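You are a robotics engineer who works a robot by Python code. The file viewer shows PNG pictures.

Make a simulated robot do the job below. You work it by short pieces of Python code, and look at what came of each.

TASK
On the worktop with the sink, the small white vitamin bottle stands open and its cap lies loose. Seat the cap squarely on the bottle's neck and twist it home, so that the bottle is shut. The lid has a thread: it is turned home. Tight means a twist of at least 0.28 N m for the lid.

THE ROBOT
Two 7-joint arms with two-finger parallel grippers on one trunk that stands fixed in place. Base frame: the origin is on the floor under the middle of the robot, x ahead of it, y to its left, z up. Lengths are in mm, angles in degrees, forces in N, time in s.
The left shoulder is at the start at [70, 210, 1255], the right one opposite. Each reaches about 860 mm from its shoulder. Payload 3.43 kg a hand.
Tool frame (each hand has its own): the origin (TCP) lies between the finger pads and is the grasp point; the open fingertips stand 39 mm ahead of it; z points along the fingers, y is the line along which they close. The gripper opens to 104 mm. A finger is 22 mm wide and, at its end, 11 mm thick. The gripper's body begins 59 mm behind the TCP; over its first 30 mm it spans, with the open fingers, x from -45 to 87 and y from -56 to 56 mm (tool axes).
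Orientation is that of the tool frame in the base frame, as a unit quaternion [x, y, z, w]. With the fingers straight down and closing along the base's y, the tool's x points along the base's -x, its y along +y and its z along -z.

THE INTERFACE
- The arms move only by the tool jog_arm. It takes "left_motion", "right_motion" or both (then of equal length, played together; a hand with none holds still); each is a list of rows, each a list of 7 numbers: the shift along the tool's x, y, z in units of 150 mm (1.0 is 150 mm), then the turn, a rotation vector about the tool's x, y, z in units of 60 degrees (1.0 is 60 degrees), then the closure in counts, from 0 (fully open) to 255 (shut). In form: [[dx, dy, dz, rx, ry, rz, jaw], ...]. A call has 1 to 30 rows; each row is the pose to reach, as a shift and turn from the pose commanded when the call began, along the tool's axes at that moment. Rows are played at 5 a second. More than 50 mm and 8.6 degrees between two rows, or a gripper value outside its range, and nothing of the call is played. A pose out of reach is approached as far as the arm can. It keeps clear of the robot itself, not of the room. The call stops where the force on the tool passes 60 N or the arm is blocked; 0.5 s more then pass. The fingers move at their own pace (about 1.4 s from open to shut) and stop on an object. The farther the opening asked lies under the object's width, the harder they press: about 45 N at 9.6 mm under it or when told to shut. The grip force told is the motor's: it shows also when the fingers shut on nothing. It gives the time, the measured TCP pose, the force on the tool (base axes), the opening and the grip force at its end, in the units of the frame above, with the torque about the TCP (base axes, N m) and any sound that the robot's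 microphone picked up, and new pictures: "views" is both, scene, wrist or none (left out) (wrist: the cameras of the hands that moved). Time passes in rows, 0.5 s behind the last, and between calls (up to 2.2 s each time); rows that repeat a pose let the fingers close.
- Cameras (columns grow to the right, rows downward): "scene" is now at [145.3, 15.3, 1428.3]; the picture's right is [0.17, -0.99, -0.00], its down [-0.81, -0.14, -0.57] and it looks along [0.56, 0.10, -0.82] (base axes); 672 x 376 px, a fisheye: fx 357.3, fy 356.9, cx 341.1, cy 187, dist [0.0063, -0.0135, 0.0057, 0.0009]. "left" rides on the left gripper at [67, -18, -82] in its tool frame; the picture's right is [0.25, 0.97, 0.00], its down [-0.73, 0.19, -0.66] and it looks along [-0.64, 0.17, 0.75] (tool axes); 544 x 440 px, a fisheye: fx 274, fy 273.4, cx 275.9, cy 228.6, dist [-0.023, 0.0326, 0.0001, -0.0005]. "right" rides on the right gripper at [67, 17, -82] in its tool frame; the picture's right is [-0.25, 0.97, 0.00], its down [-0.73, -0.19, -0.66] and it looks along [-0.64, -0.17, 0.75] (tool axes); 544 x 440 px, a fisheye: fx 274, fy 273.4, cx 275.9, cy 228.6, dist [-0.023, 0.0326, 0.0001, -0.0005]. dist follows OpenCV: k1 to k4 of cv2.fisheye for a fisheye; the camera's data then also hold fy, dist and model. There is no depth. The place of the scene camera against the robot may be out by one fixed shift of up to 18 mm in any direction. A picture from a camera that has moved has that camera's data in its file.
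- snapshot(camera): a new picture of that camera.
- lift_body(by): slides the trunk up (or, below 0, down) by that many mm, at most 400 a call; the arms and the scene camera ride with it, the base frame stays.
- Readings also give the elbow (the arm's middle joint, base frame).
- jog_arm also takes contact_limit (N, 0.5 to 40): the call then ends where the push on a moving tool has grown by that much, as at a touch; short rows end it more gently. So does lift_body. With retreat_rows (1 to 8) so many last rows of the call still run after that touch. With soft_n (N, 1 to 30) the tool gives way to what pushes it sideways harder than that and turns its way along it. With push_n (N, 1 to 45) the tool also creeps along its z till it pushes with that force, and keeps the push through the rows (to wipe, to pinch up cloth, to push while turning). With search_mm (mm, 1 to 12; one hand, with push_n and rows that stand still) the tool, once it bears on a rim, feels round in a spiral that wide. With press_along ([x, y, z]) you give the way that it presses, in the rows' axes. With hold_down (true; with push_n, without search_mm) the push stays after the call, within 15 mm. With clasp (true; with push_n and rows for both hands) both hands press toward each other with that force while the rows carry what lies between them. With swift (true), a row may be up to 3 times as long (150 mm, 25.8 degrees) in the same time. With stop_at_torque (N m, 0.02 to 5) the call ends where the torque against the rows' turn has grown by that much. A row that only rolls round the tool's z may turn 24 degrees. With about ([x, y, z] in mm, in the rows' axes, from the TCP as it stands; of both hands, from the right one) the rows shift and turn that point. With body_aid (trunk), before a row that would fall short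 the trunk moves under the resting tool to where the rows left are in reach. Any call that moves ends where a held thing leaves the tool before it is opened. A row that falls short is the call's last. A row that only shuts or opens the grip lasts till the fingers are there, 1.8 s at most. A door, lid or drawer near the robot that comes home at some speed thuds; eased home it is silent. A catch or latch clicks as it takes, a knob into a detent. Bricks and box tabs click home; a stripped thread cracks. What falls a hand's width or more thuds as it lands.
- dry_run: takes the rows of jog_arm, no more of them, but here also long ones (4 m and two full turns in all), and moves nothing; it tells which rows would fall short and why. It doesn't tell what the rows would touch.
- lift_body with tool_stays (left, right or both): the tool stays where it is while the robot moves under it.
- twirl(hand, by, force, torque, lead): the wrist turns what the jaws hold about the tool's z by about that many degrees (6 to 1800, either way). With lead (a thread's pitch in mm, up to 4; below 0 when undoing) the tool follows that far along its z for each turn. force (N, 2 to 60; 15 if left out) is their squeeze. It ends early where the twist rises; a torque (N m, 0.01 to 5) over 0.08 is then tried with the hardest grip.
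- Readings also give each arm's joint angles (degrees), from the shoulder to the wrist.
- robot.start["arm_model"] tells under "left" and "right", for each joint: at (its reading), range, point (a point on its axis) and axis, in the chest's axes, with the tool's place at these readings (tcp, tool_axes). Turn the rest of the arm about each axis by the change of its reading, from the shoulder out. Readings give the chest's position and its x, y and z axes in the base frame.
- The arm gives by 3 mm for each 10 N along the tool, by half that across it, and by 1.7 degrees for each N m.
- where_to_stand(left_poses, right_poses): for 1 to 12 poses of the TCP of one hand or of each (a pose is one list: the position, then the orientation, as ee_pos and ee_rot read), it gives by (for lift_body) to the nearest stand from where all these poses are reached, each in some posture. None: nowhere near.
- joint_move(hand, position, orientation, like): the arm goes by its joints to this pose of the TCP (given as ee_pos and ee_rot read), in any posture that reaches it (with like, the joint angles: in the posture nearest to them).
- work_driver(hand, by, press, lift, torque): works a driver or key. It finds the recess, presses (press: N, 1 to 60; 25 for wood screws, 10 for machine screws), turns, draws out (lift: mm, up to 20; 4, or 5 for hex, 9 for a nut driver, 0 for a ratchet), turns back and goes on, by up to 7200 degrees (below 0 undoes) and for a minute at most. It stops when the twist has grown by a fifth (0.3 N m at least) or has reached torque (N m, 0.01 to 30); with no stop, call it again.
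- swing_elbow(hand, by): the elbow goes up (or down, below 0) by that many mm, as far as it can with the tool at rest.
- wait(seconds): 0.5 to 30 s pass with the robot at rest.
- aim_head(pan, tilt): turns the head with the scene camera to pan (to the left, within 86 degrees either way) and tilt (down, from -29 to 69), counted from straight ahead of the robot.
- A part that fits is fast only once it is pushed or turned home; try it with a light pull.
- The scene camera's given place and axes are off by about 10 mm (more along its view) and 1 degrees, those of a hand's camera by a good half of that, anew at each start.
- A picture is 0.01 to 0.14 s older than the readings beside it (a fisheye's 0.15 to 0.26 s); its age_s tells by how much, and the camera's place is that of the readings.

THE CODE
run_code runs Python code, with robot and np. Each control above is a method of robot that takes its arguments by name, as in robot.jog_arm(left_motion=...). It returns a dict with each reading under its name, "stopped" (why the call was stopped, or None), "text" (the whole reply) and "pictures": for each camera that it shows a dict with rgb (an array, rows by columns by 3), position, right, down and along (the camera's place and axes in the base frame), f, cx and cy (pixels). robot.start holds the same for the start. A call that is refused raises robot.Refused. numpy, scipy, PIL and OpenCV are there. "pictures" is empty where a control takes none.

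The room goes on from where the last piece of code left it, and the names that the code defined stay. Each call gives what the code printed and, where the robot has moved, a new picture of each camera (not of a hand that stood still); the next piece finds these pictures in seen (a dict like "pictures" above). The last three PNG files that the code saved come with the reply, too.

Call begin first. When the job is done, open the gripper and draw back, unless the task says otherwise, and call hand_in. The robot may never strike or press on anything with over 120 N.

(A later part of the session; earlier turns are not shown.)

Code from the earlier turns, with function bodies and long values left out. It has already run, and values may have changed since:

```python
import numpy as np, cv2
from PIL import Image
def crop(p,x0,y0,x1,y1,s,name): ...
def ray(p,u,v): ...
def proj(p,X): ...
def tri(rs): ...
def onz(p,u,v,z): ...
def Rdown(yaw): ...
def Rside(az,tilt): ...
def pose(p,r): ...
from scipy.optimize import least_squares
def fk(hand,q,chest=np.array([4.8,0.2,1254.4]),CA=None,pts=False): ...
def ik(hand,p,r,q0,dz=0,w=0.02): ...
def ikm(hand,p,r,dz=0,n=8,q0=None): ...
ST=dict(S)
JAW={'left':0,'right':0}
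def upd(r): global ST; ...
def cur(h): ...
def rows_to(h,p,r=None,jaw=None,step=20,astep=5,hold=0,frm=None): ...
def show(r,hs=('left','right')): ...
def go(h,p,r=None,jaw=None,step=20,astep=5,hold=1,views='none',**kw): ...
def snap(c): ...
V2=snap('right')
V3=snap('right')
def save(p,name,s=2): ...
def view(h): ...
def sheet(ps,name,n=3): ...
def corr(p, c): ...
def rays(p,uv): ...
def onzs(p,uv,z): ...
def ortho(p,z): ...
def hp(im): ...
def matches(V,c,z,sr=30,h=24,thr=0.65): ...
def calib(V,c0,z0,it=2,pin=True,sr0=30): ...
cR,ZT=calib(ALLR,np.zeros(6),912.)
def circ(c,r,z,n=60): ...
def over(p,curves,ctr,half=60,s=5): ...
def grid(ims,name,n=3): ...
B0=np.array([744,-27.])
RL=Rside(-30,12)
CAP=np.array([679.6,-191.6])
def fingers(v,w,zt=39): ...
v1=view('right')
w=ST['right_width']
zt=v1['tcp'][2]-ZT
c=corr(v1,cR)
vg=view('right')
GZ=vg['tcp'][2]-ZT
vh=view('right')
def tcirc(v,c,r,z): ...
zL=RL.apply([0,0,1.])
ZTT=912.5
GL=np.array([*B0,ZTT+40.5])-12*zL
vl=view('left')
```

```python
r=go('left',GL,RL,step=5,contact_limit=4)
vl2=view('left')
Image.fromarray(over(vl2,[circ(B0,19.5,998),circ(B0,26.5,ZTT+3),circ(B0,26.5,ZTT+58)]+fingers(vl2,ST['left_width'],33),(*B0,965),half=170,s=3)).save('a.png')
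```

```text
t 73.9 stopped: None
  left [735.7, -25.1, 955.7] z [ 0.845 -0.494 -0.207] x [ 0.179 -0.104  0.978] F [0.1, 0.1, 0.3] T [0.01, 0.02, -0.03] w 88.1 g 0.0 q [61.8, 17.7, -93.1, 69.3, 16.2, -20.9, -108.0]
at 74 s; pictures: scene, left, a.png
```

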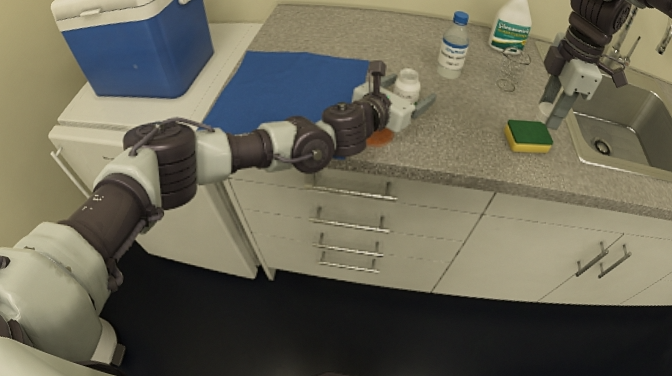

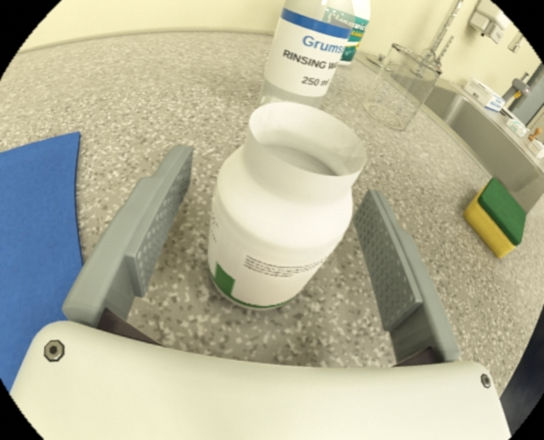

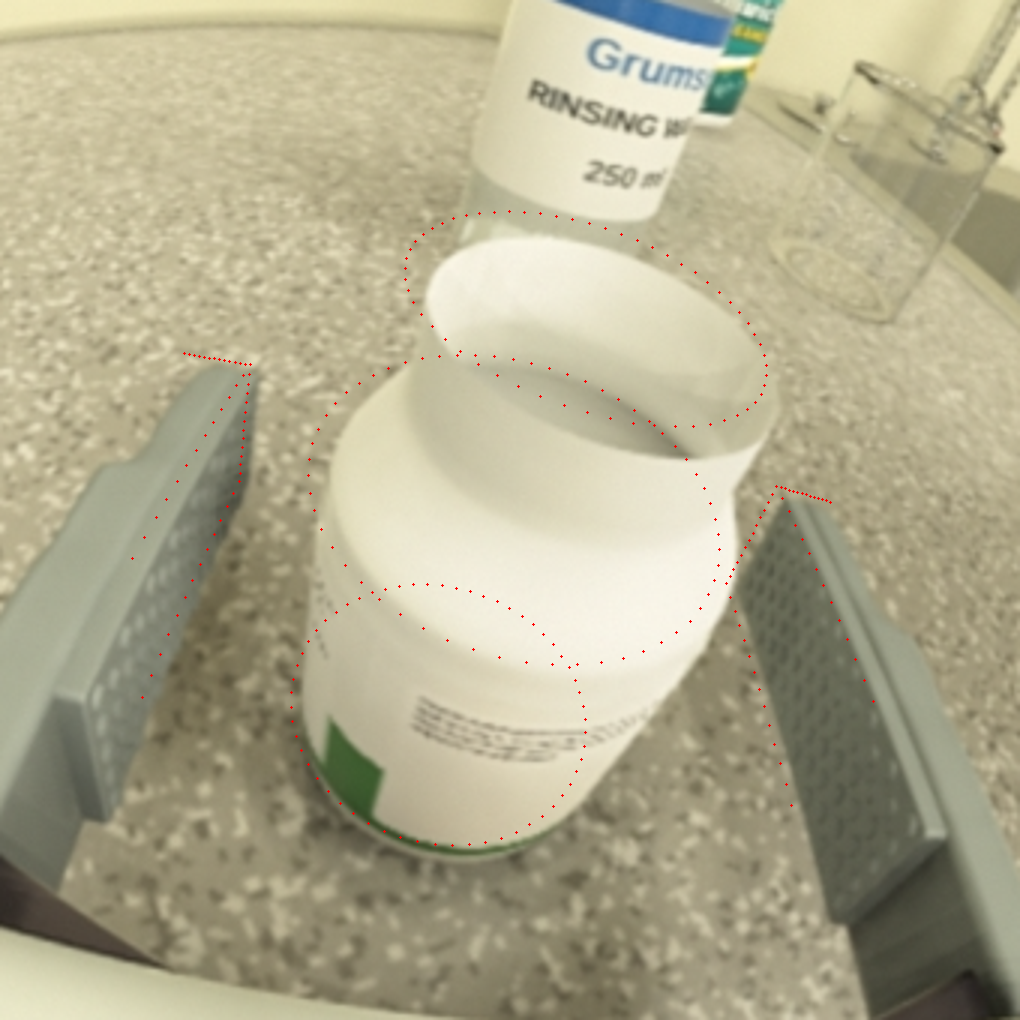

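```python
r=go('left',GL+[0,0,-1],RL,step=2,hold=2)
r=go('left',cur('left')[0],None,jaw=108,hold=2)
vl3=view('left')
rows=[[0,0,0,0,0,0,j] for j in (116,122,128,134,140,140,140)]
r=upd(robot.jog_arm(left_motion=rows,views='none')); JAW['left']=140; show(r,('left',))
vl4=view('left')
grid([over(v,[circ(B0,19.5,998),circ(B0,26.5,ZTT+3),circ(B0,26.5,ZTT+58)],(*B0,965),half=135,s=3) for v in (vl3,vl4)],'a.png',2)
```

```text
t 75.5 stopped: None
  left [734.0, -19.7, 954.2] z [ 0.849 -0.485 -0.21 ] x [ 0.182 -0.105  0.978] F [0.3, 0.6, -0.3] T [-0.04, -0.01, 0.0] w 88.1 g 0.0 q [61.5, 18.2, -93.1, 70.1, 16.6, -21.7, -108.3]
t 76.7 stopped: None
  left [734.2, -19.4, 954.0] z [ 0.849 -0.485 -0.211] x [ 0.183 -0.105  0.977] F [-0.7, 0.2, 0.1] T [0.02, 0.02, -0.04] w 60.1 g 0.2 q [61.6, 18.2, -93.1, 70.1, 16.5, -21.7, -108.2]
t 79.0 stopped: None
  left [732.6, -19.1, 954.9] z [ 0.849 -0.486 -0.207] x [ 0.182 -0.099  0.978] F [-0.3, -0.3, 1.1] T [0.02, -0.06, 0.0] w 50.9 g 15.9 q [61.5, 18.4, -93.0, 70.3, 16.5, -21.7, -108.1]
at 80 s; pictures: scene, left, a.png
```

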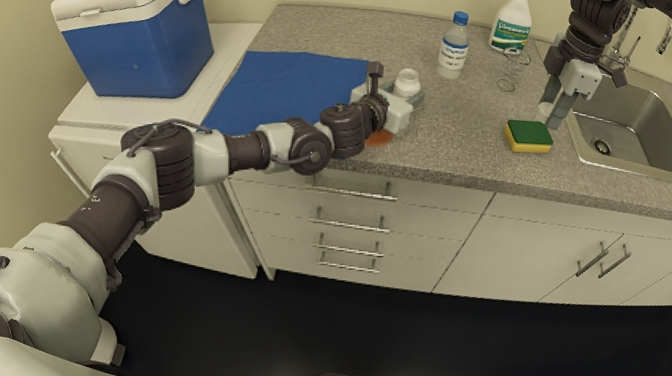

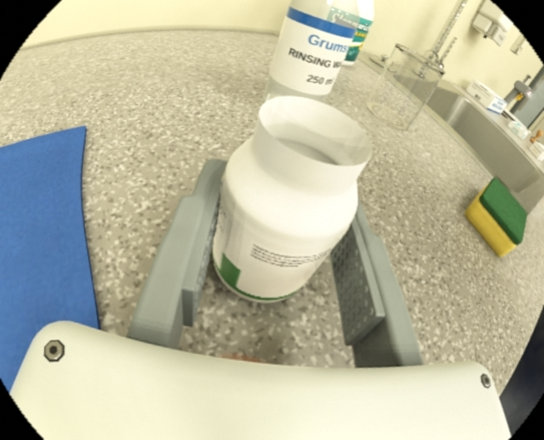

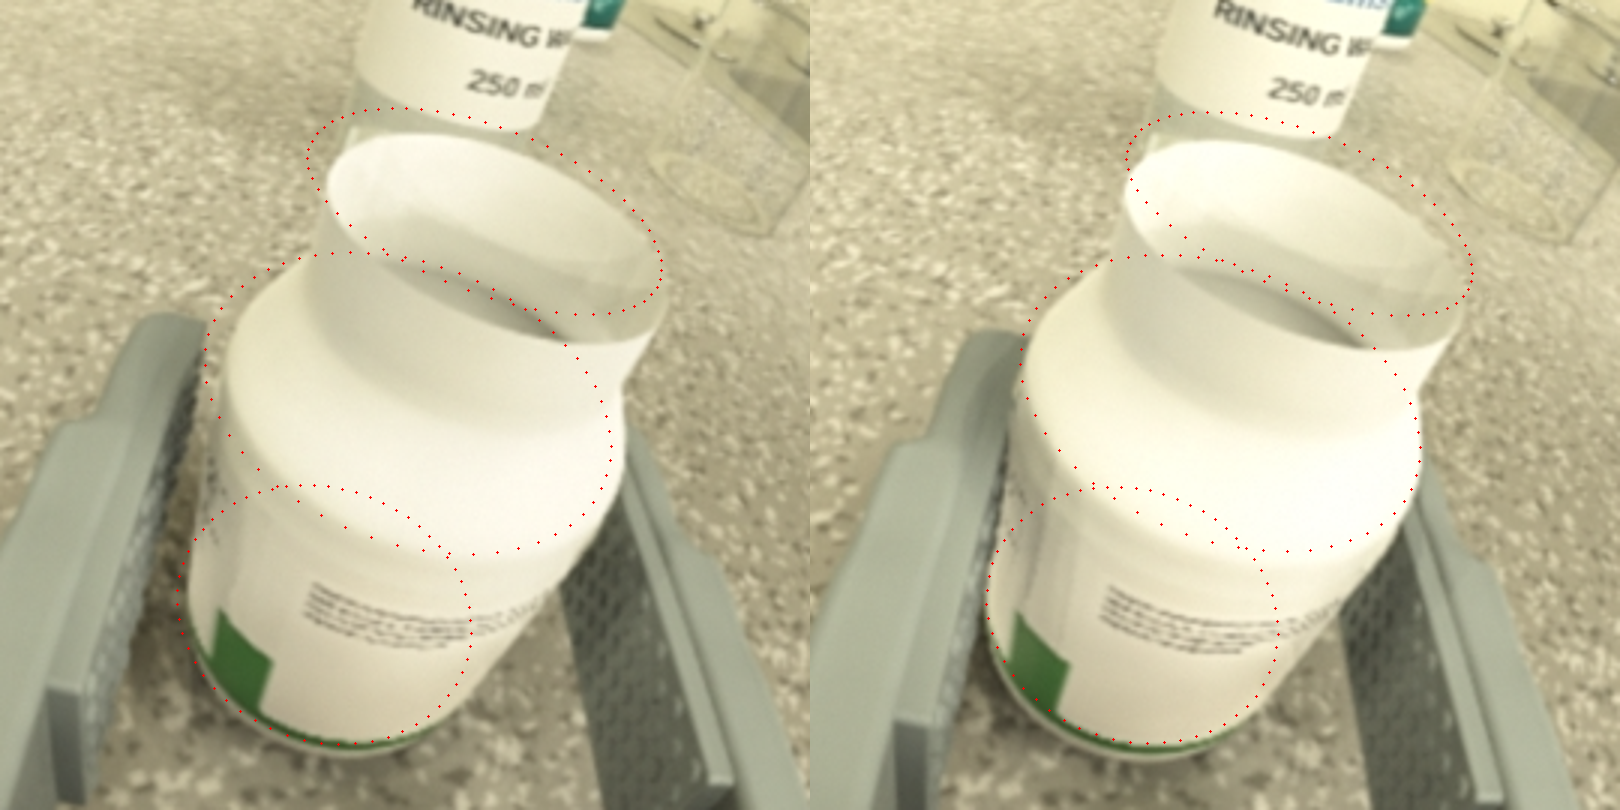

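```python
r=go('left',cur('left')[0],None,jaw=150,hold=3)
HOME=cur('left'); print(HOME[0])
W=np.array([635,-95.]); dW=np.r_[W-B0,0]
r=go('left',HOME[0]+[0,0,18],HOME[1],step=4,hold=1)
print(robot.dry_run(left_motion=rows_to('left',HOME[0]+dW+[0,0,18],HOME[1],step=10))['text'])
r=go('left',HOME[0]+dW+[0,0,18],HOME[1],step=8,hold=2)
r=go('left',HOME[0]+dW+[0,0,7],HOME[1],step=4,hold=2)
r=go('left',HOME[0]+dW+[0,0,-5],HOME[1],step=0.8,hold=0,contact_limit=4)
```

```text
t 80.7 stopped: None
  left [732.7, -19.1, 954.9] z [ 0.85  -0.484 -0.209] x [ 0.183 -0.101  0.978] F [1.1, -0.6, -0.3] T [0.02, -0.02, 0.0] w 50.9 g 34.3 q [61.6, 18.4, -93.0, 70.3, 16.4, -21.7, -108.1]
[732.7 -19.1 954.9]
t 82.2 stopped: None
  left [734.0, -19.0, 972.4] z [ 0.849 -0.486 -0.21 ] x [ 0.184 -0.1    0.978] F [0.6, -0.2, -1.7] T [-0.01, 0.02, 0.0] w 50.9 g 34.4 q [63.1, 19.6, -92.2, 73.3, 14.5, -23.7, -107.6]
every row is in reach
t 86.0 stopped: None
  left [621.3, -88.0, 973.4] z [ 0.849 -0.486 -0.21 ] x [ 0.184 -0.1    0.978] F [1.0, -0.3, -1.0] T [0.06, 0.0, -0.04] w 50.9 g 34.2 q [58.8, 17.0, -98.5, 93.1, 30.4, -43.6, -121.2]
t 87.2 stopped: None
  left [624.3, -87.4, 962.1] z [ 0.851 -0.484 -0.204] x [ 0.177 -0.102  0.979] F [-1.0, -0.5, -0.3] T [0.04, 0.0, -0.02] w 50.9 g 34.4 q [57.9, 16.5, -99.2, 90.9, 31.6, -41.7, -121.5]
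t 90.3 stopped: stopped in row 13 (left hand): the force on the tool changed by as much as was asked; the commanded pose now lies on the row's line, as far along as the tool got
  left [624.7, -87.2, 955.3] z [ 0.848 -0.487 -0.21 ] x [ 0.184 -0.101  0.978] F [-0.8, 0.5, 0.0] T [-0.03, -0.05, 0.01] w 50.9 g 34.1 q [57.4, 16.3, -99.2, 90.0, 31.1, -41.0, -120.9]
at 90 s; pictures: scene, left
```

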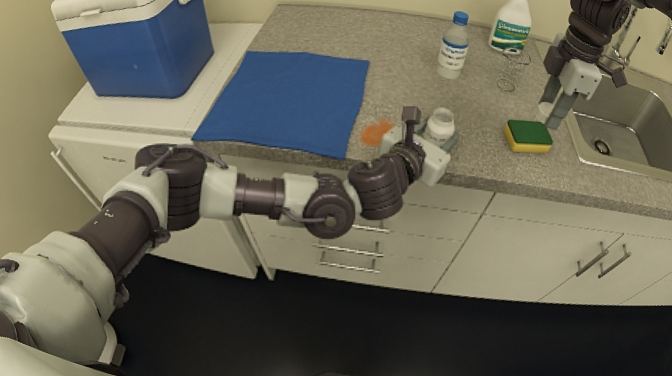

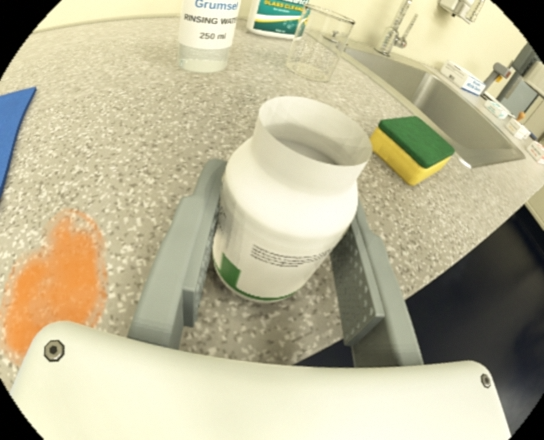

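```python
r=go('left',cur('left')[0]+[0,0,-1.2],None,step=0.6,hold=3)
VB=[]
for p,yaw in [((635,-190,1085),90),((635,-165,1055),90),((640,-125,1120),150),((622,-90,1120),150)]:
    d=robot.dry_run(right_motion=rows_to('right',p,Rdown(yaw),step=12,astep=8))['text']
    if 'every row' not in d: print(d); continue
    r=go('right',p,Rdown(yaw),step=12,astep=8); VB.append(view('right'))
show(ST)
grid([over(corr(v,cR),[circ(W,19.3,1000),circ(W,26.5,ZT+58)],(*W,990),half=130,s=3) for v in VB],'a.png',2)
```

```text
t 91.6 stopped: None
  left [624.8, -87.2, 955.2] z [ 0.85  -0.484 -0.209] x [ 0.183 -0.101  0.978] F [0.2, 0.2, 2.8] T [0.02, -0.1, 0.04] w 50.9 g 33.9 q [57.3, 16.3, -99.2, 89.8, 31.3, -40.8, -121.0]
t 93.6 stopped: None
  right [633.5, -188.1, 1086.5] z [ 0.    -0.006 -1.   ] x [ 0.001 -1.     0.006] F [0.8, 0.5, -0.1] T [-0.02, -0.01, -0.02] w 43.6 g 26.3 q [112.5, 12.2, -125.5, 57.2, -76.4, 34.3, 42.2]
t 95.4 stopped: None
  right [636.5, -164.0, 1055.6] z [-0.001  0.004 -1.   ] x [ 0.003 -1.    -0.004] F [-0.7, -0.2, 0.0] T [0.0, 0.01, -0.01] w 43.6 g 26.0 q [108.9, 10.3, -123.8, 56.5, -74.5, 32.0, 45.1]
t 97.8 stopped: None
  right [641.0, -124.1, 1119.9] z [-0.003 -0.005 -1.   ] x [ 0.864 -0.504 -0.   ] F [0.5, 0.0, -0.1] T [-0.01, -0.03, -0.02] w 43.6 g 26.5 q [118.6, 0.3, -140.3, 54.6, -64.6, 51.1, -6.9]
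t 99.5 stopped: None
  right [620.7, -89.0, 1119.9] z [ 0.003 -0.005 -1.   ] x [ 0.866 -0.5    0.005] F [-0.8, -0.4, -0.3] T [-0.02, -0.01, -0.02] w 43.6 g 26.5 q [119.8, 0.5, -133.5, 61.1, -66.1, 45.7, -1.3]
t 100.0 stopped: None
  left [624.9, -85.9, 954.1] z [ 0.848 -0.487 -0.21 ] x [ 0.184 -0.101  0.978] F [-0.3, -0.2, 3.9] T [0.02, -0.08, -0.03] w 50.9 g 34.6 q [57.3, 16.3, -99.2, 89.7, 31.3, -40.8, -121.0]
  right [620.9, -89.4, 1119.9] z [ 0.001 -0.002 -1.   ] x [ 0.866 -0.5    0.002] F [0.4, 0.2, 0.7] T [-0.01, 0.01, 0.0] w 43.6 g 26.5 q [119.8, 0.5, -133.5, 61.0, -66.1, 45.8, -1.4]
at 100 s; pictures: scene, right, a.png
```

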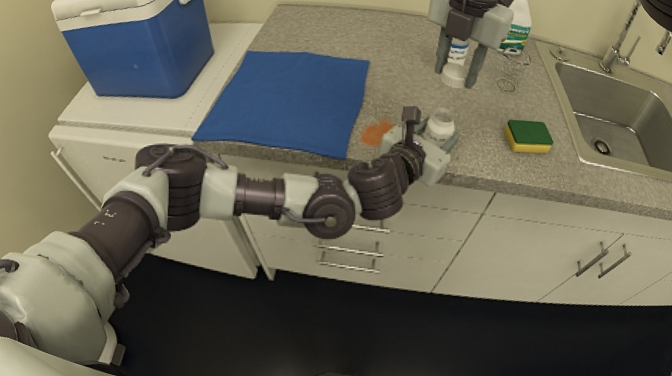

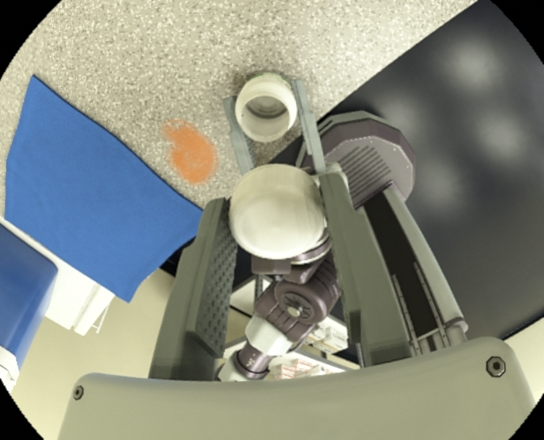

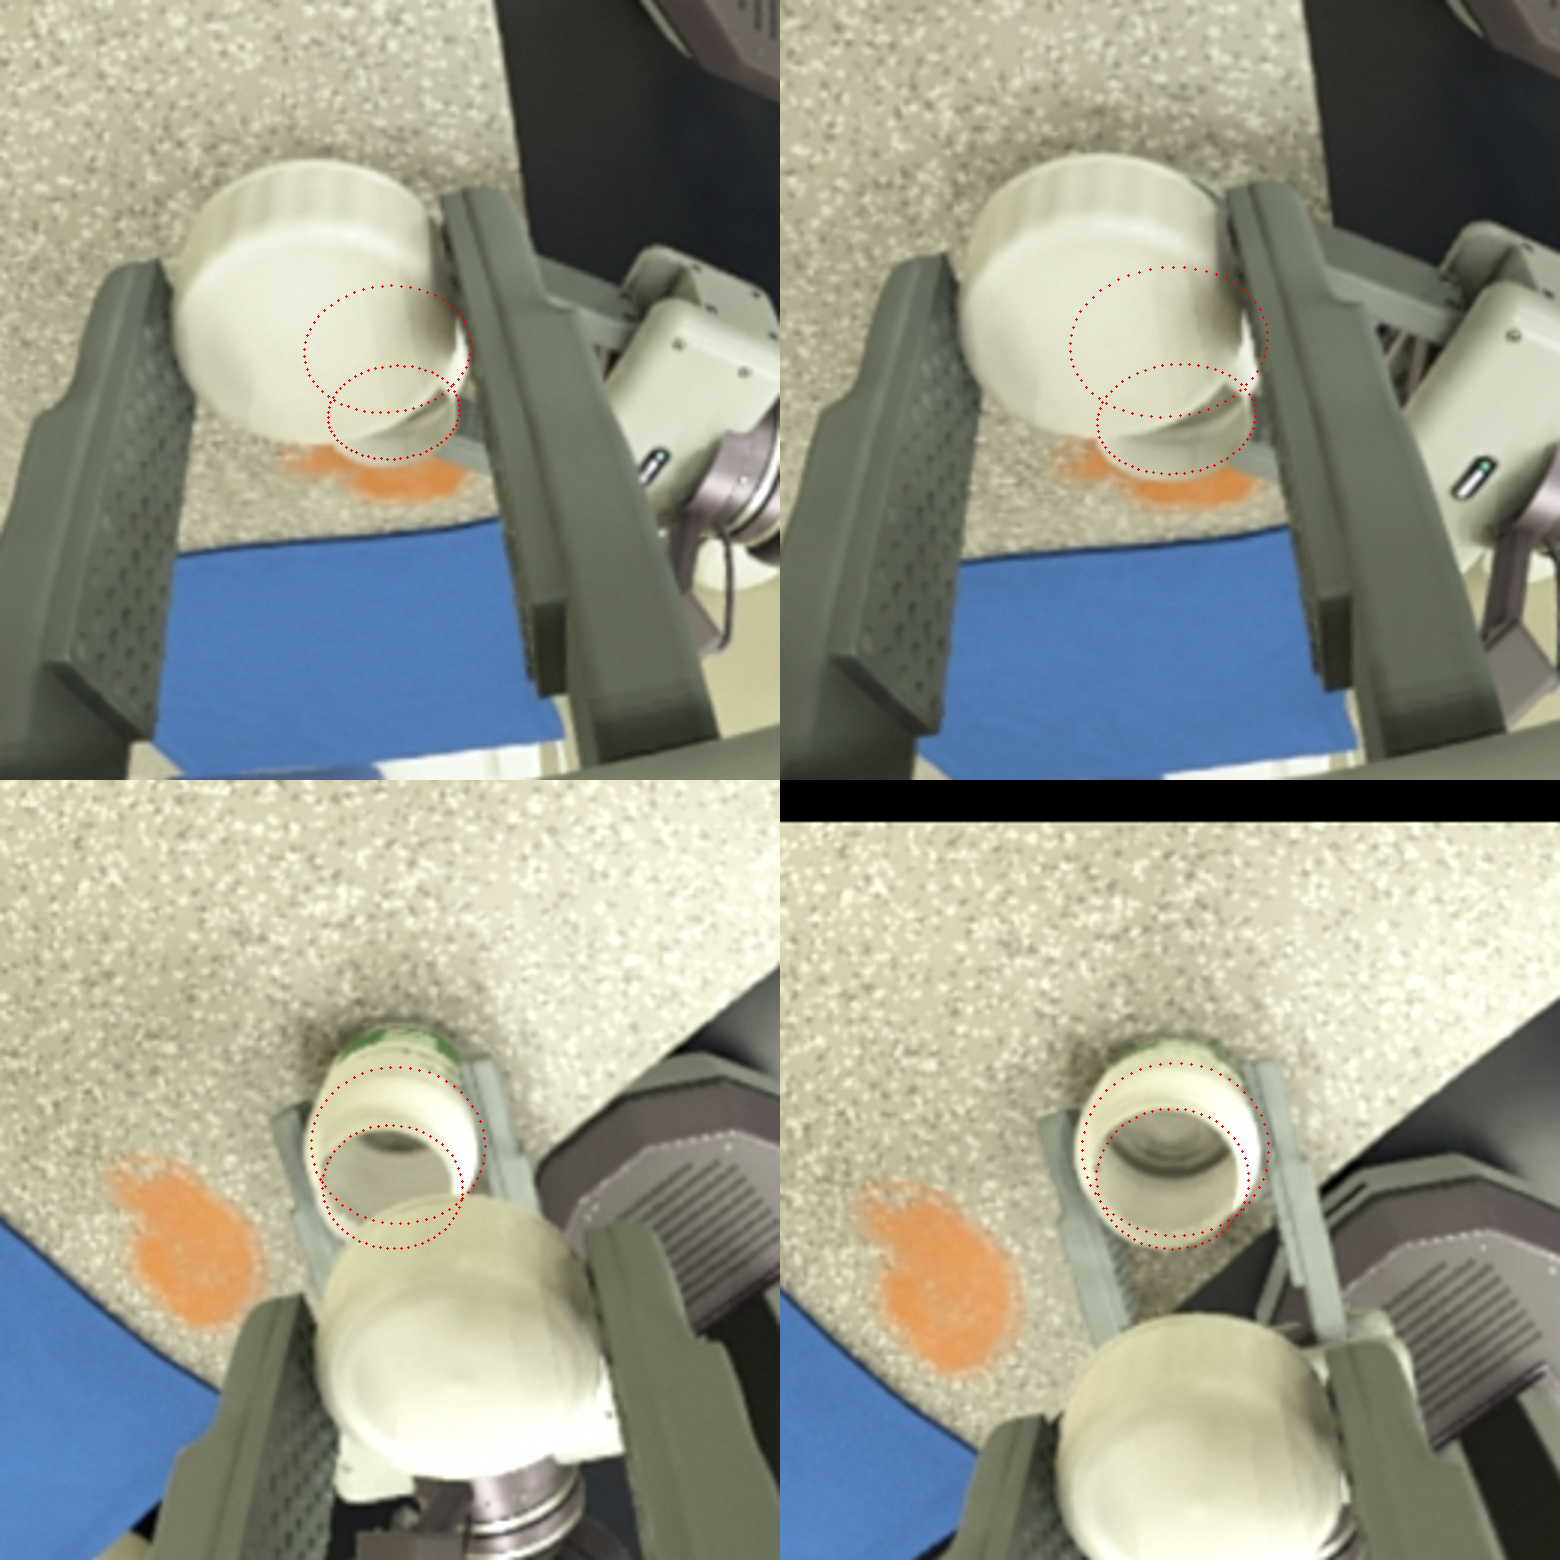

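```python
c=corr(VB[-1],cR)
for z in (1040,1055): print('left cam housing',onz(c,251,273,z).round(),onz(c,291,273,z).round())
W=np.array([635.6,-93.7])
r=go('right',(*W+[4,-2],1090),Rdown(150),step=8,contact_limit=4)
r=go('right',(*W,1045),Rdown(150),step=4,contact_limit=3,hold=2)
va=view('right'); vb=view('left'); show(ST)
def capc(v): return [tcirc(v,(0,0),21.3,GZ),tcirc(v,(0,0),21.3,GZ-17)]
grid([over(corr(va,cR),[circ(W,19.3,1000),circ(W,26.5,ZT+58)],(*W,1005),half=130,s=3),over(vb,[circ(W,19.3,1000)]+capc(va),(*W,1005),half=130,s=3)],'a.png',2)
```

```text
left cam housing [ 554.    8. 1040.] [ 528.  -18. 1040.]
left cam housing [ 566.   -6. 1055.] [ 542.  -30. 1055.]
t 102.0 stopped: None
  right [640.8, -96.2, 1090.1] z [ 0.001 -0.002 -1.   ] x [ 0.867 -0.499  0.002] F [1.3, 1.3, 0.0] T [-0.02, 0.03, -0.02] w 43.6 g 26.1 q [115.3, -1.3, -137.0, 54.8, -63.8, 46.8, -3.5]
t 104.9 stopped: None
  right [635.7, -92.7, 1045.5] z [ 0.001  0.004 -1.   ] x [ 0.867 -0.499 -0.001] F [0.3, 0.6, 0.4] T [-0.01, 0.0, -0.01] w 43.6 g 26.4 q [109.2, 1.3, -128.9, 55.5, -67.6, 37.1, -5.1]
t 105.9 stopped: None
  left [624.9, -85.8, 954.1] z [ 0.848 -0.487 -0.21 ] x [ 0.184 -0.101  0.978] F [-0.7, -0.1, 2.7] T [0.01, -0.08, -0.02] w 50.9 g 34.2 q [57.3, 16.3, -99.2, 89.8, 31.3, -40.9, -121.0]
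  right [635.8, -92.6, 1045.9] z [ 0.001  0.004 -1.   ] x [ 0.867 -0.499 -0.001] F [-0.3, -0.1, 0.0] T [0.01, -0.03, -0.01] w 43.6 g 26.3 q [109.2, 1.3, -129.0, 55.4, -67.6, 37.1, -5.1]
at 106 s; pictures: scene, right, a.png
```

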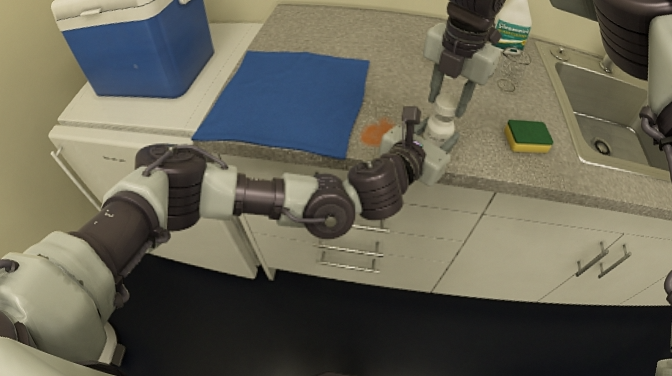

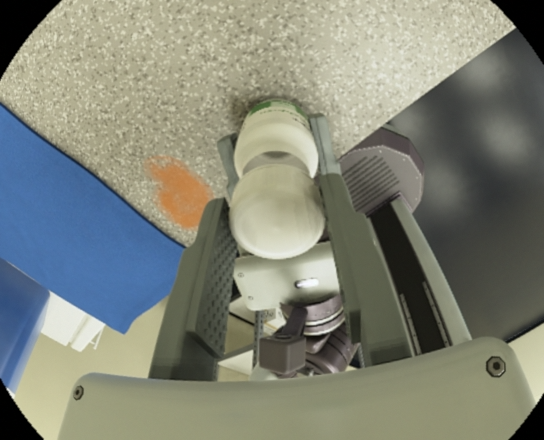

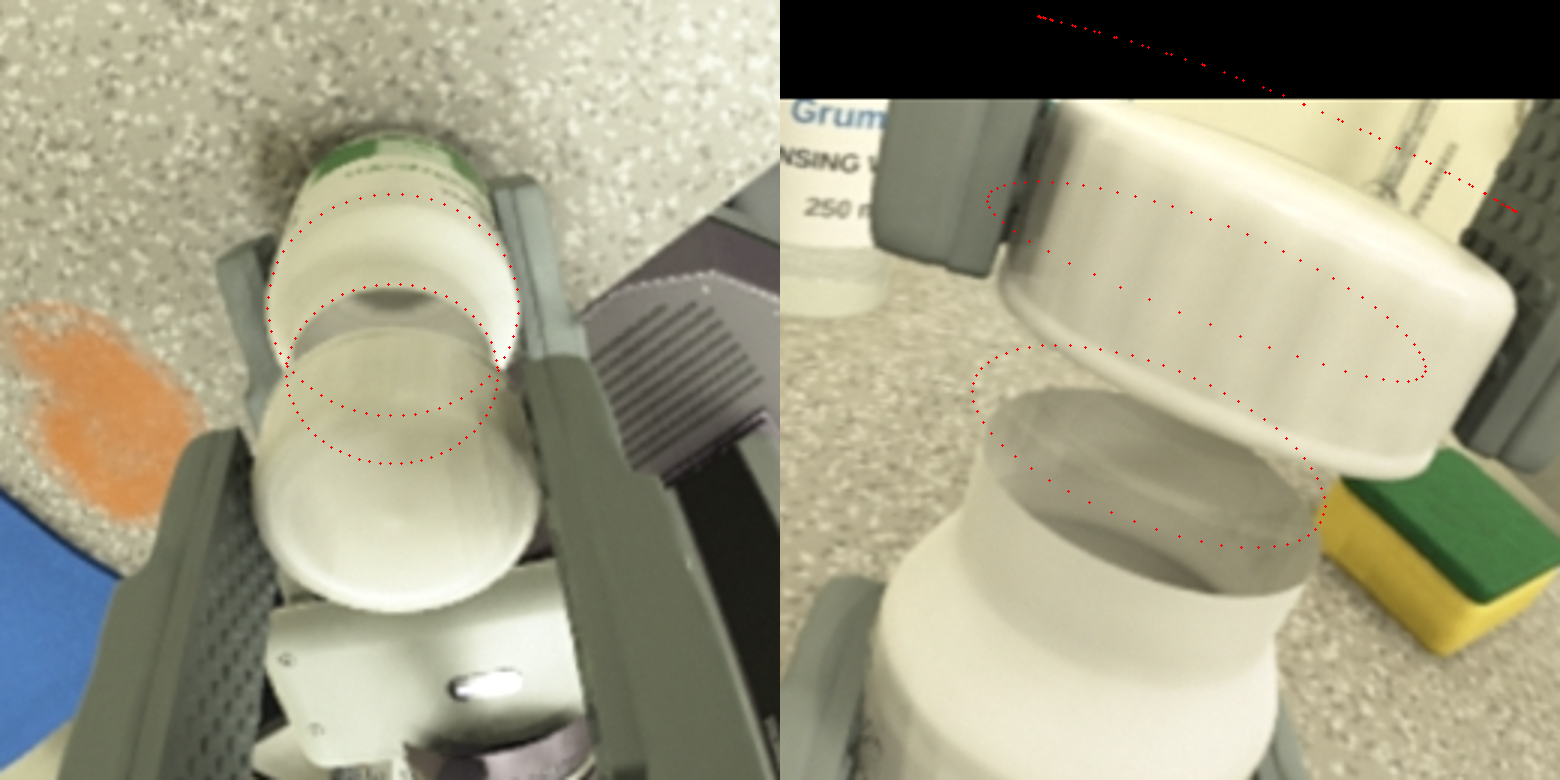

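```python
X0,X1,Y0,Y1,RES=580,850,-300,120,0.5
gx,gy=np.meshgrid(np.arange(X0,X1,RES),np.arange(Y0,Y1,RES),indexing='ij')
REF=[corr(p,cR) for p in (V2,VB[-1],VB[-2],V3)]
LV=[vl,vl2,vb]
cL=np.zeros(6)
for k in range(3):
    VV=[corr(p,cL) for p in LV]+REF
    M=[m for m in matches(VV,np.zeros(6),ZT,sr=36 if k==0 else 14,thr=0.55) if m[0]<3 and m[1]>=3]
    def f(x):
        C=[corr(p,x) for p in LV]
        return np.concatenate([(proj(C[i],onzs(VV[j],b,ZT))-a).ravel() for i,j,a,b in M]+[x[:3]/3,x[3:]*2])
    s=least_squares(f,cL,loss='soft_l1'); cL=s.x; print(len(s.fun)//2,np.median(np.abs(s.fun)).round(2),cL)
def zoom(p,curves,box,s):
    x0,y0,x1,y1=box
    im=np.array(Image.fromarray(p['rgb']).crop(box).resize(((x1-x0)*s,(y1-y0)*s),Image.BICUBIC))
    for cu in curves:
        for a in (proj(p,cu)-[x0,y0]+0.5)*s-0.5: cv2.circle(im,(int(round(a[0])),int(round(a[1]))),1,(255,0,0),-1)
    return im
Image.fromarray(zoom(corr(vb,cL),[circ(W,19.3,1000),circ(W,26,ZT+58)]+capc(va),(190,0,460,260),4)).save('a.png')
```

```text
716 0.42 [-0.752 -5.799 -3.706  0.065  0.067  0.041]
835 0.4 [-0.666 -5.744 -3.799  0.08   0.043  0.038]
838 0.4 [-0.674 -5.737 -3.8    0.082  0.044  0.038]
at 106 s; pictures: a.png
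```

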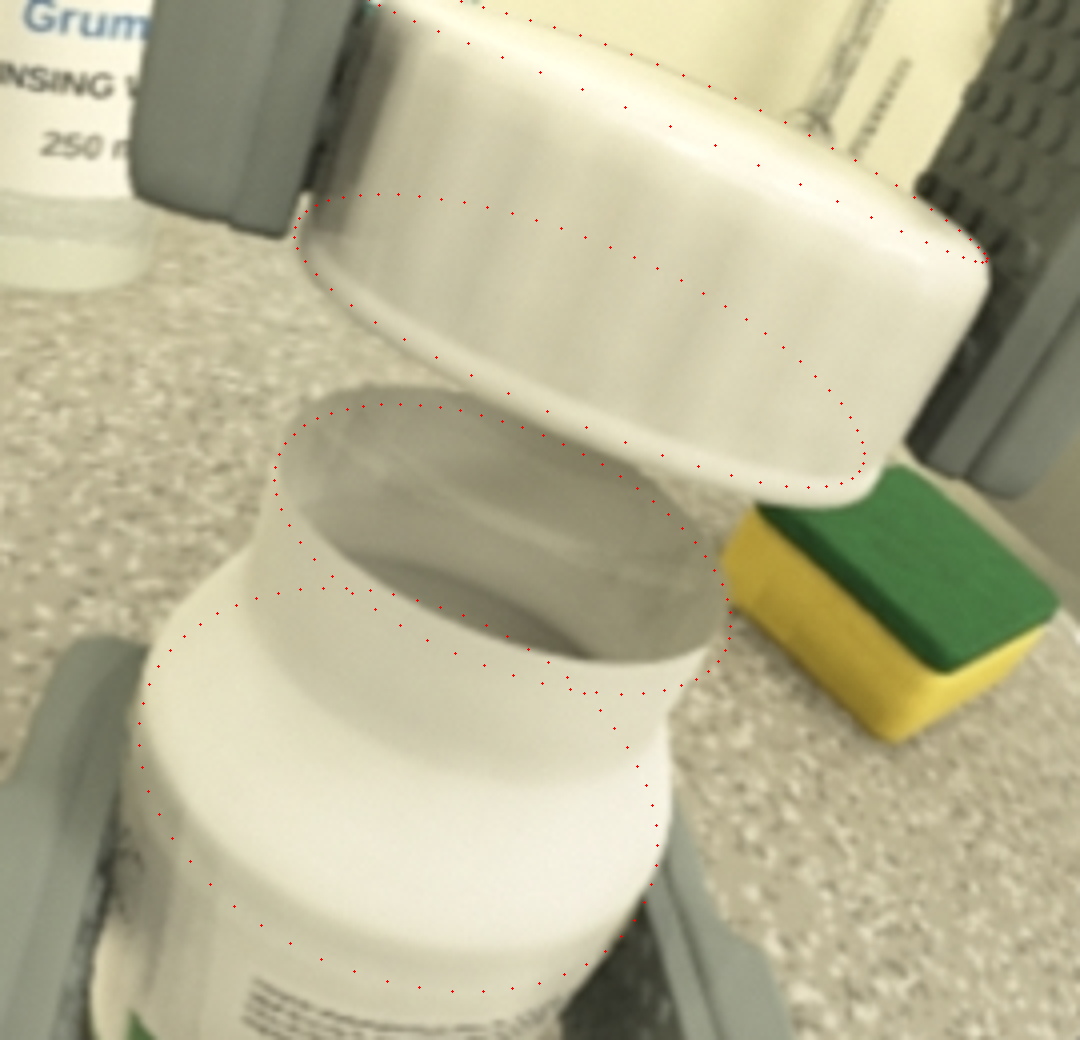

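```python
cl=corr(vb,cL); cr=corr(va,cR)
pl=(np.array([(370,386),(440,387),(283,450),(350,562),(450,618),(560,655),(640,663),(700,650),(728,600),(700,520),(640,470)])+0.5)/4-0.5+[190,0]
u,v=proj(cr,np.array([*W,1005]))[0]
pr=(np.array([(392,283),(330,306),(460,305),(288,362),(499,366)])+0.5)/3-0.5+[int(u-130),int(v-130)]
def f(x):
    return np.concatenate([np.hypot(*(onzs(c,p,x[2])[:,:2]-x[:2]).T)-x[3] for c,p in ((cl,pl),(cr,pr))])
s=least_squares(f,[*W,1001,19]); print(s.x,s.fun); NK=s.x
# cap's lower rim as the left camera sees it
pc=(np.array([(297,240),(330,295),(400,350),(520,415),(640,465),(750,500),(820,507),(865,495)])+0.5)/4-0.5+[190,0]
def g(x): return np.r_[np.hypot(*(onzs(cl,pc,x[2])[:,:2]-x[:2]).T)-21.3,(x[2]-(va['tcp'][2]-GZ))*0.5]
s=least_squares(g,[*W,1019]); print(s.x,s.fun,va['tcp']+va['rot'].apply([0,0,GZ]))
```

```text
[ 636.351  -94.136 1001.71    19.023] [ 0.152  0.227  0.086  0.533  0.05  -0.109 -0.234 -0.236 -0.63   0.337 -0.349  0.336 -0.774  0.311 -0.294  0.593]
[ 633.854  -92.146 1019.454] [ 0.151 -0.241 -0.058  0.048  0.04   0.208 -0.062 -0.133 -0.074] [ 635.727  -92.599 1019.603]
at 106 s; pictures: none, as the robot has not moved
```

```python
N=np.array([636.5,-94.2])
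print(robot.dry_run(right_motion=rows_to('right',(*N,1042),Rdown(225),astep=8))['text'])
r=go('right',(*N,1042),Rdown(225),astep=8,hold=2,contact_limit=4)
r=go('right',(*N,1033),Rdown(225),step=2,hold=2,contact_limit=3)
va=view('right'); vb=view('left'); show(ST)
grid([zoom(corr(va,cR),[circ(NK,19,NK[2]),circ(NK,26,ZT+58)],(140,60,410,320),3),zoom(corr(vb,cL),[circ(NK,19,NK[2])]+capc(va),(190,0,460,260),3)],'a.png',2)
```

```text
every row is in reach
t 108.5 stopped: None
  right [637.0, -94.9, 1041.3] z [-0.004  0.    -1.   ] x [ 0.708  0.706 -0.003] F [0.4, 0.1, -0.1] T [-0.01, -0.01, -0.01] w 43.6 g 26.2 q [109.6, 0.9, -131.7, 56.2, -64.9, 38.7, -78.3]
t 110.1 stopped: stopped in row 5 (right hand): the force on the tool changed by as much as was asked; the commanded pose now lies on the row's line, as far along as the tool got
  right [635.4, -93.7, 1037.0] z [ 0.002  0.001 -1.   ] x [0.708 0.706 0.002] F [0.7, 0.4, 0.6] T [0.01, 0.05, 0.0] w 43.6 g 26.3 q [109.3, 1.5, -130.9, 57.5, -64.5, 37.0, -77.4]
t 111.1 stopped: None
  left [625.1, -85.7, 954.2] z [ 0.846 -0.489 -0.214] x [ 0.188 -0.103  0.977] F [0.2, 0.5, 0.2] T [0.03, 0.01, -0.02] w 50.9 g 33.8 q [57.4, 16.3, -99.1, 89.9, 31.1, -41.0, -120.9]
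  right [635.4, -93.6, 1037.2] z [ 0.004  0.002 -1.   ] x [0.708 0.706 0.004] F [-0.2, -0.1, -1.1] T [-0.01, -0.01, 0.0] w 43.6 g 26.1 q [109.3, 1.6, -130.9, 57.6, -64.5, 37.0, -77.3]
at 111 s; pictures: scene, right, a.png
```

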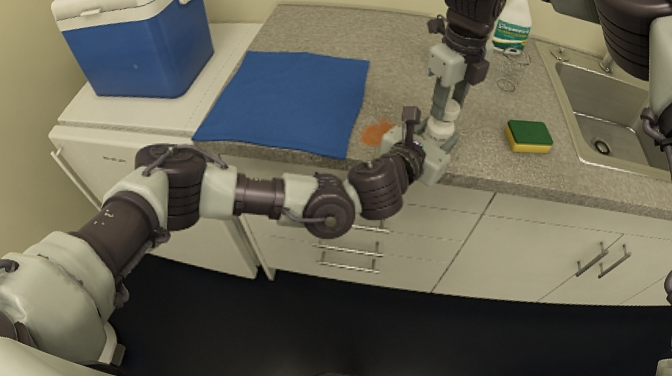

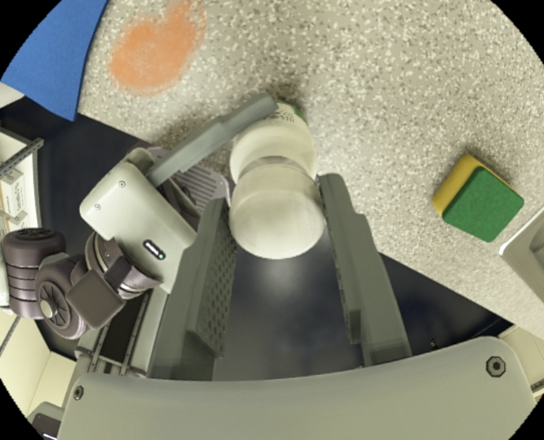

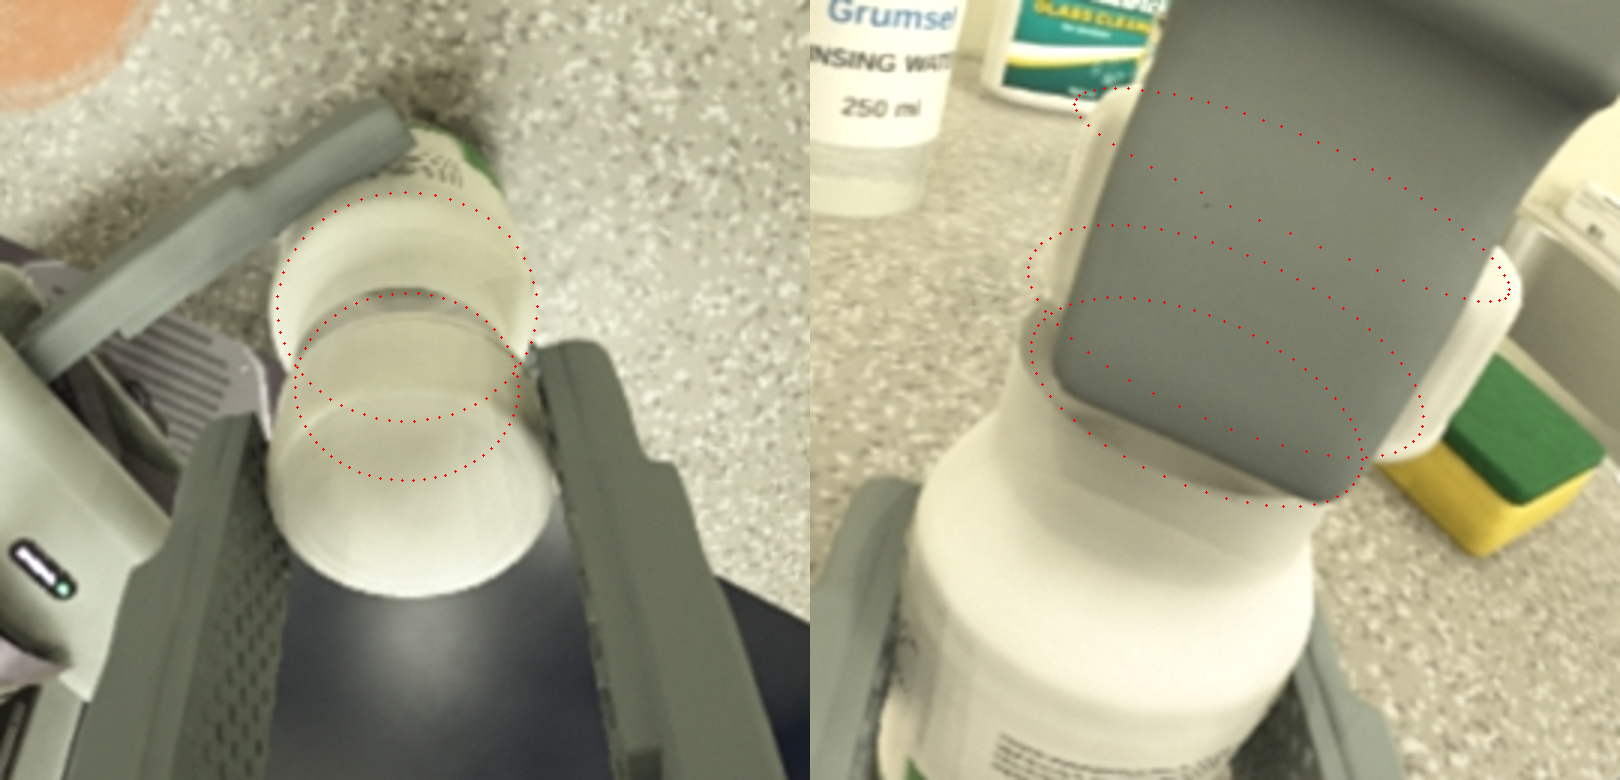

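```python
N=np.array([636.3,-93.4])
r=go('right',(*N,1031),Rdown(225),step=1,hold=2,contact_limit=5); show(r,('left',))
r=go('right',(*N,1010),Rdown(225),step=0.8,hold=0,contact_limit=5); show(r,('left',))
va=view('right'); vb=view('left'); show(ST)
grid([zoom(corr(va,cR),[circ(NK,26,ZT+58)],(140,60,410,320),3),zoom(corr(vb,cL),[circ(NK,19,NK[2])]+capc(va),(190,0,460,260),3)],'a.png',2)
```

```text
t 112.6 stopped: stopped in row 5 (right hand): the force on the tool changed by as much as was asked; the commanded pose now lies on the row's line, as far along as the tool got
  right [635.5, -93.6, 1037.0] z [ 0.004  0.002 -1.   ] x [0.708 0.706 0.004] F [0.2, 0.5, -0.2] T [0.01, 0.0, 0.0] w 43.6 g 26.2 q [109.3, 1.5, -130.9, 57.5, -64.5, 37.0, -77.3]
t 112.6 stopped: stopped in row 5 (right hand): the force on the tool changed by as much as was asked; the commanded pose now lies on the row's line, as far along as the tool got
  left [625.2, -86.0, 954.2] z [ 0.849 -0.484 -0.213] x [ 0.187 -0.102  0.977] F [-0.7, -0.6, -0.4] T [-0.02, 0.02, 0.0] w 50.9 g 34.2 q [57.4, 16.3, -99.1, 89.9, 31.1, -41.0, -120.9]
Traceback (most recent call last):
  File "code27", line 4, in <module>
    r=go('right',(*N,1010),Rdown(225),step=0.8,hold=0,contact_limit=5); show(r,('left',))
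  File "code6", line 25, in go
    res=upd(robot.jog_arm(**{h+'_motion':rows},views=views,**kw)); show(res,(h,)); return res
            ~~~~~~~~~~~~~^^^^^^^^^^^^^^^^^^^^^^^^^^^^^^^^^^^^^^^
Refused: the rows must be a list of 1 to 30 entries
at 113 s; pictures: scene
```

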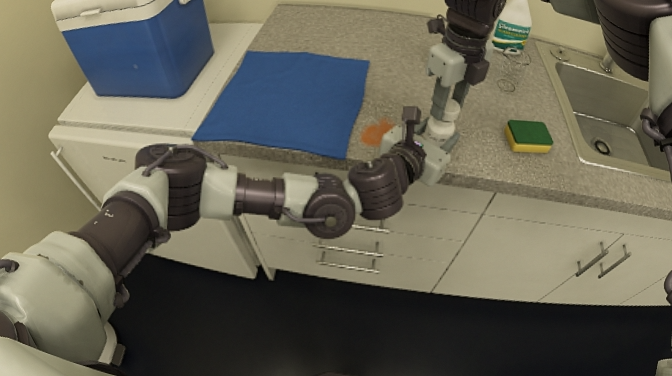

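```python
r=upd(robot.wait(seconds=1.5)); show(r)
r=go('right',cur('right')[0]+[0,0,-3],None,step=0.5,hold=3,contact_limit=12); print(r['text'])
r=upd(robot.wait(seconds=1.5)); show(r)
va=view('right'); vb=view('left'); sc=snap('scene')
save(vb,'a.png',2); crop(sc,380,0,540,200,5,'b.png')
```

```text
t 114.1 stopped: None
  left [625.2, -85.8, 954.2] z [ 0.847 -0.486 -0.213] x [ 0.187 -0.102  0.977] F [0.2, 0.4, -1.2] T [0.02, -0.02, 0.0] w 50.9 g 34.3 q [57.3, 16.3, -99.1, 89.9, 31.1, -41.0, -120.9]
  right [635.4, -94.7, 1036.6] z [ 0.004  0.002 -1.   ] x [0.708 0.706 0.004] F [-0.6, -1.1, 0.7] T [-0.01, 0.02, 0.01] w 43.6 g 26.1 q [109.3, 1.6, -131.0, 57.4, -64.4, 37.1, -77.5]
t 116.0 stopped: None
  right [635.3, -94.6, 1036.3] z [ 0.002  0.005 -1.   ] x [0.708 0.706 0.005] F [0.4, 0.5, 6.5] T [0.08, 0.01, 0.0] w 43.6 g 25.8 q [109.2, 1.7, -131.0, 57.3, -64.3, 37.2, -77.6]
time_s: 116.0
left_ee_pos: [625.1, -85.8, 954.1]
left_ee_rot: [0.752, -0.198, 0.608, 0.163]
left_wrist_force: [0.6, 0.3, -0.8]
left_mean force: [0.52, 0.23, -1.28]
left_torque: [-0.05, -0.1, -0.02]
left_width: 50.9
left_gripper_force: 34.1
left_joint angles: [57.3, 16.2, -99.2, 89.7, 31.3, -40.8, -121.0]
left_elbow: [361.9, 280.5, 1066.4]
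right_ee_pos: [635.3, -94.6, 1036.3]
right_ee_rot: [0.924, 0.382, 0.002, -0.002]
right_wrist_force: [0.4, 0.5, 6.5]
right_mean force: [-0.17, -0.03, 6.39]
right_torque: [0.08, 0.01, 0.0]
right_width: 43.6
right_gripper_force: 25.8
right_joint angles: [109.2, 1.7, -131.0, 57.3, -64.3, 37.2, -77.6]
right_elbow: [410.7, -199.0, 1354.9]
right joints allow a turn about the tool's z of: [260.0, -100.0]
trunk travel left (down, up): [-753.0, 187.0]
chest position: [5.6, -0.8, 1258.1]
chest axes: [[1.0, 0.0, -0.0043], [0.0, 1.0, -0.0001], [0.0043, 0.0001, 1.0]]
head pan, tilt: [9.8, 54.9]
t 117.5 stopped: None
  left [625.1, -85.8, 954.1] z [ 0.849 -0.485 -0.208] x [ 0.183 -0.099  0.978] F [0.0, 0.5, -1.7] T [0.0, -0.09, -0.01] w 50.9 g 34.4 q [57.3, 16.3, -99.2, 89.7, 31.3, -40.8, -121.0]
  right [635.3, -94.6, 1036.3] z [ 0.002  0.005 -1.   ] x [0.708 0.706 0.005] F [0.4, 0.1, 5.3] T [0.09, 0.09, 0.03] w 43.6 g 26.3 q [109.2, 1.7, -131.0, 57.3, -64.3, 37.2, -77.6]
at 119 s; pictures: scene, a.png, b.png
```

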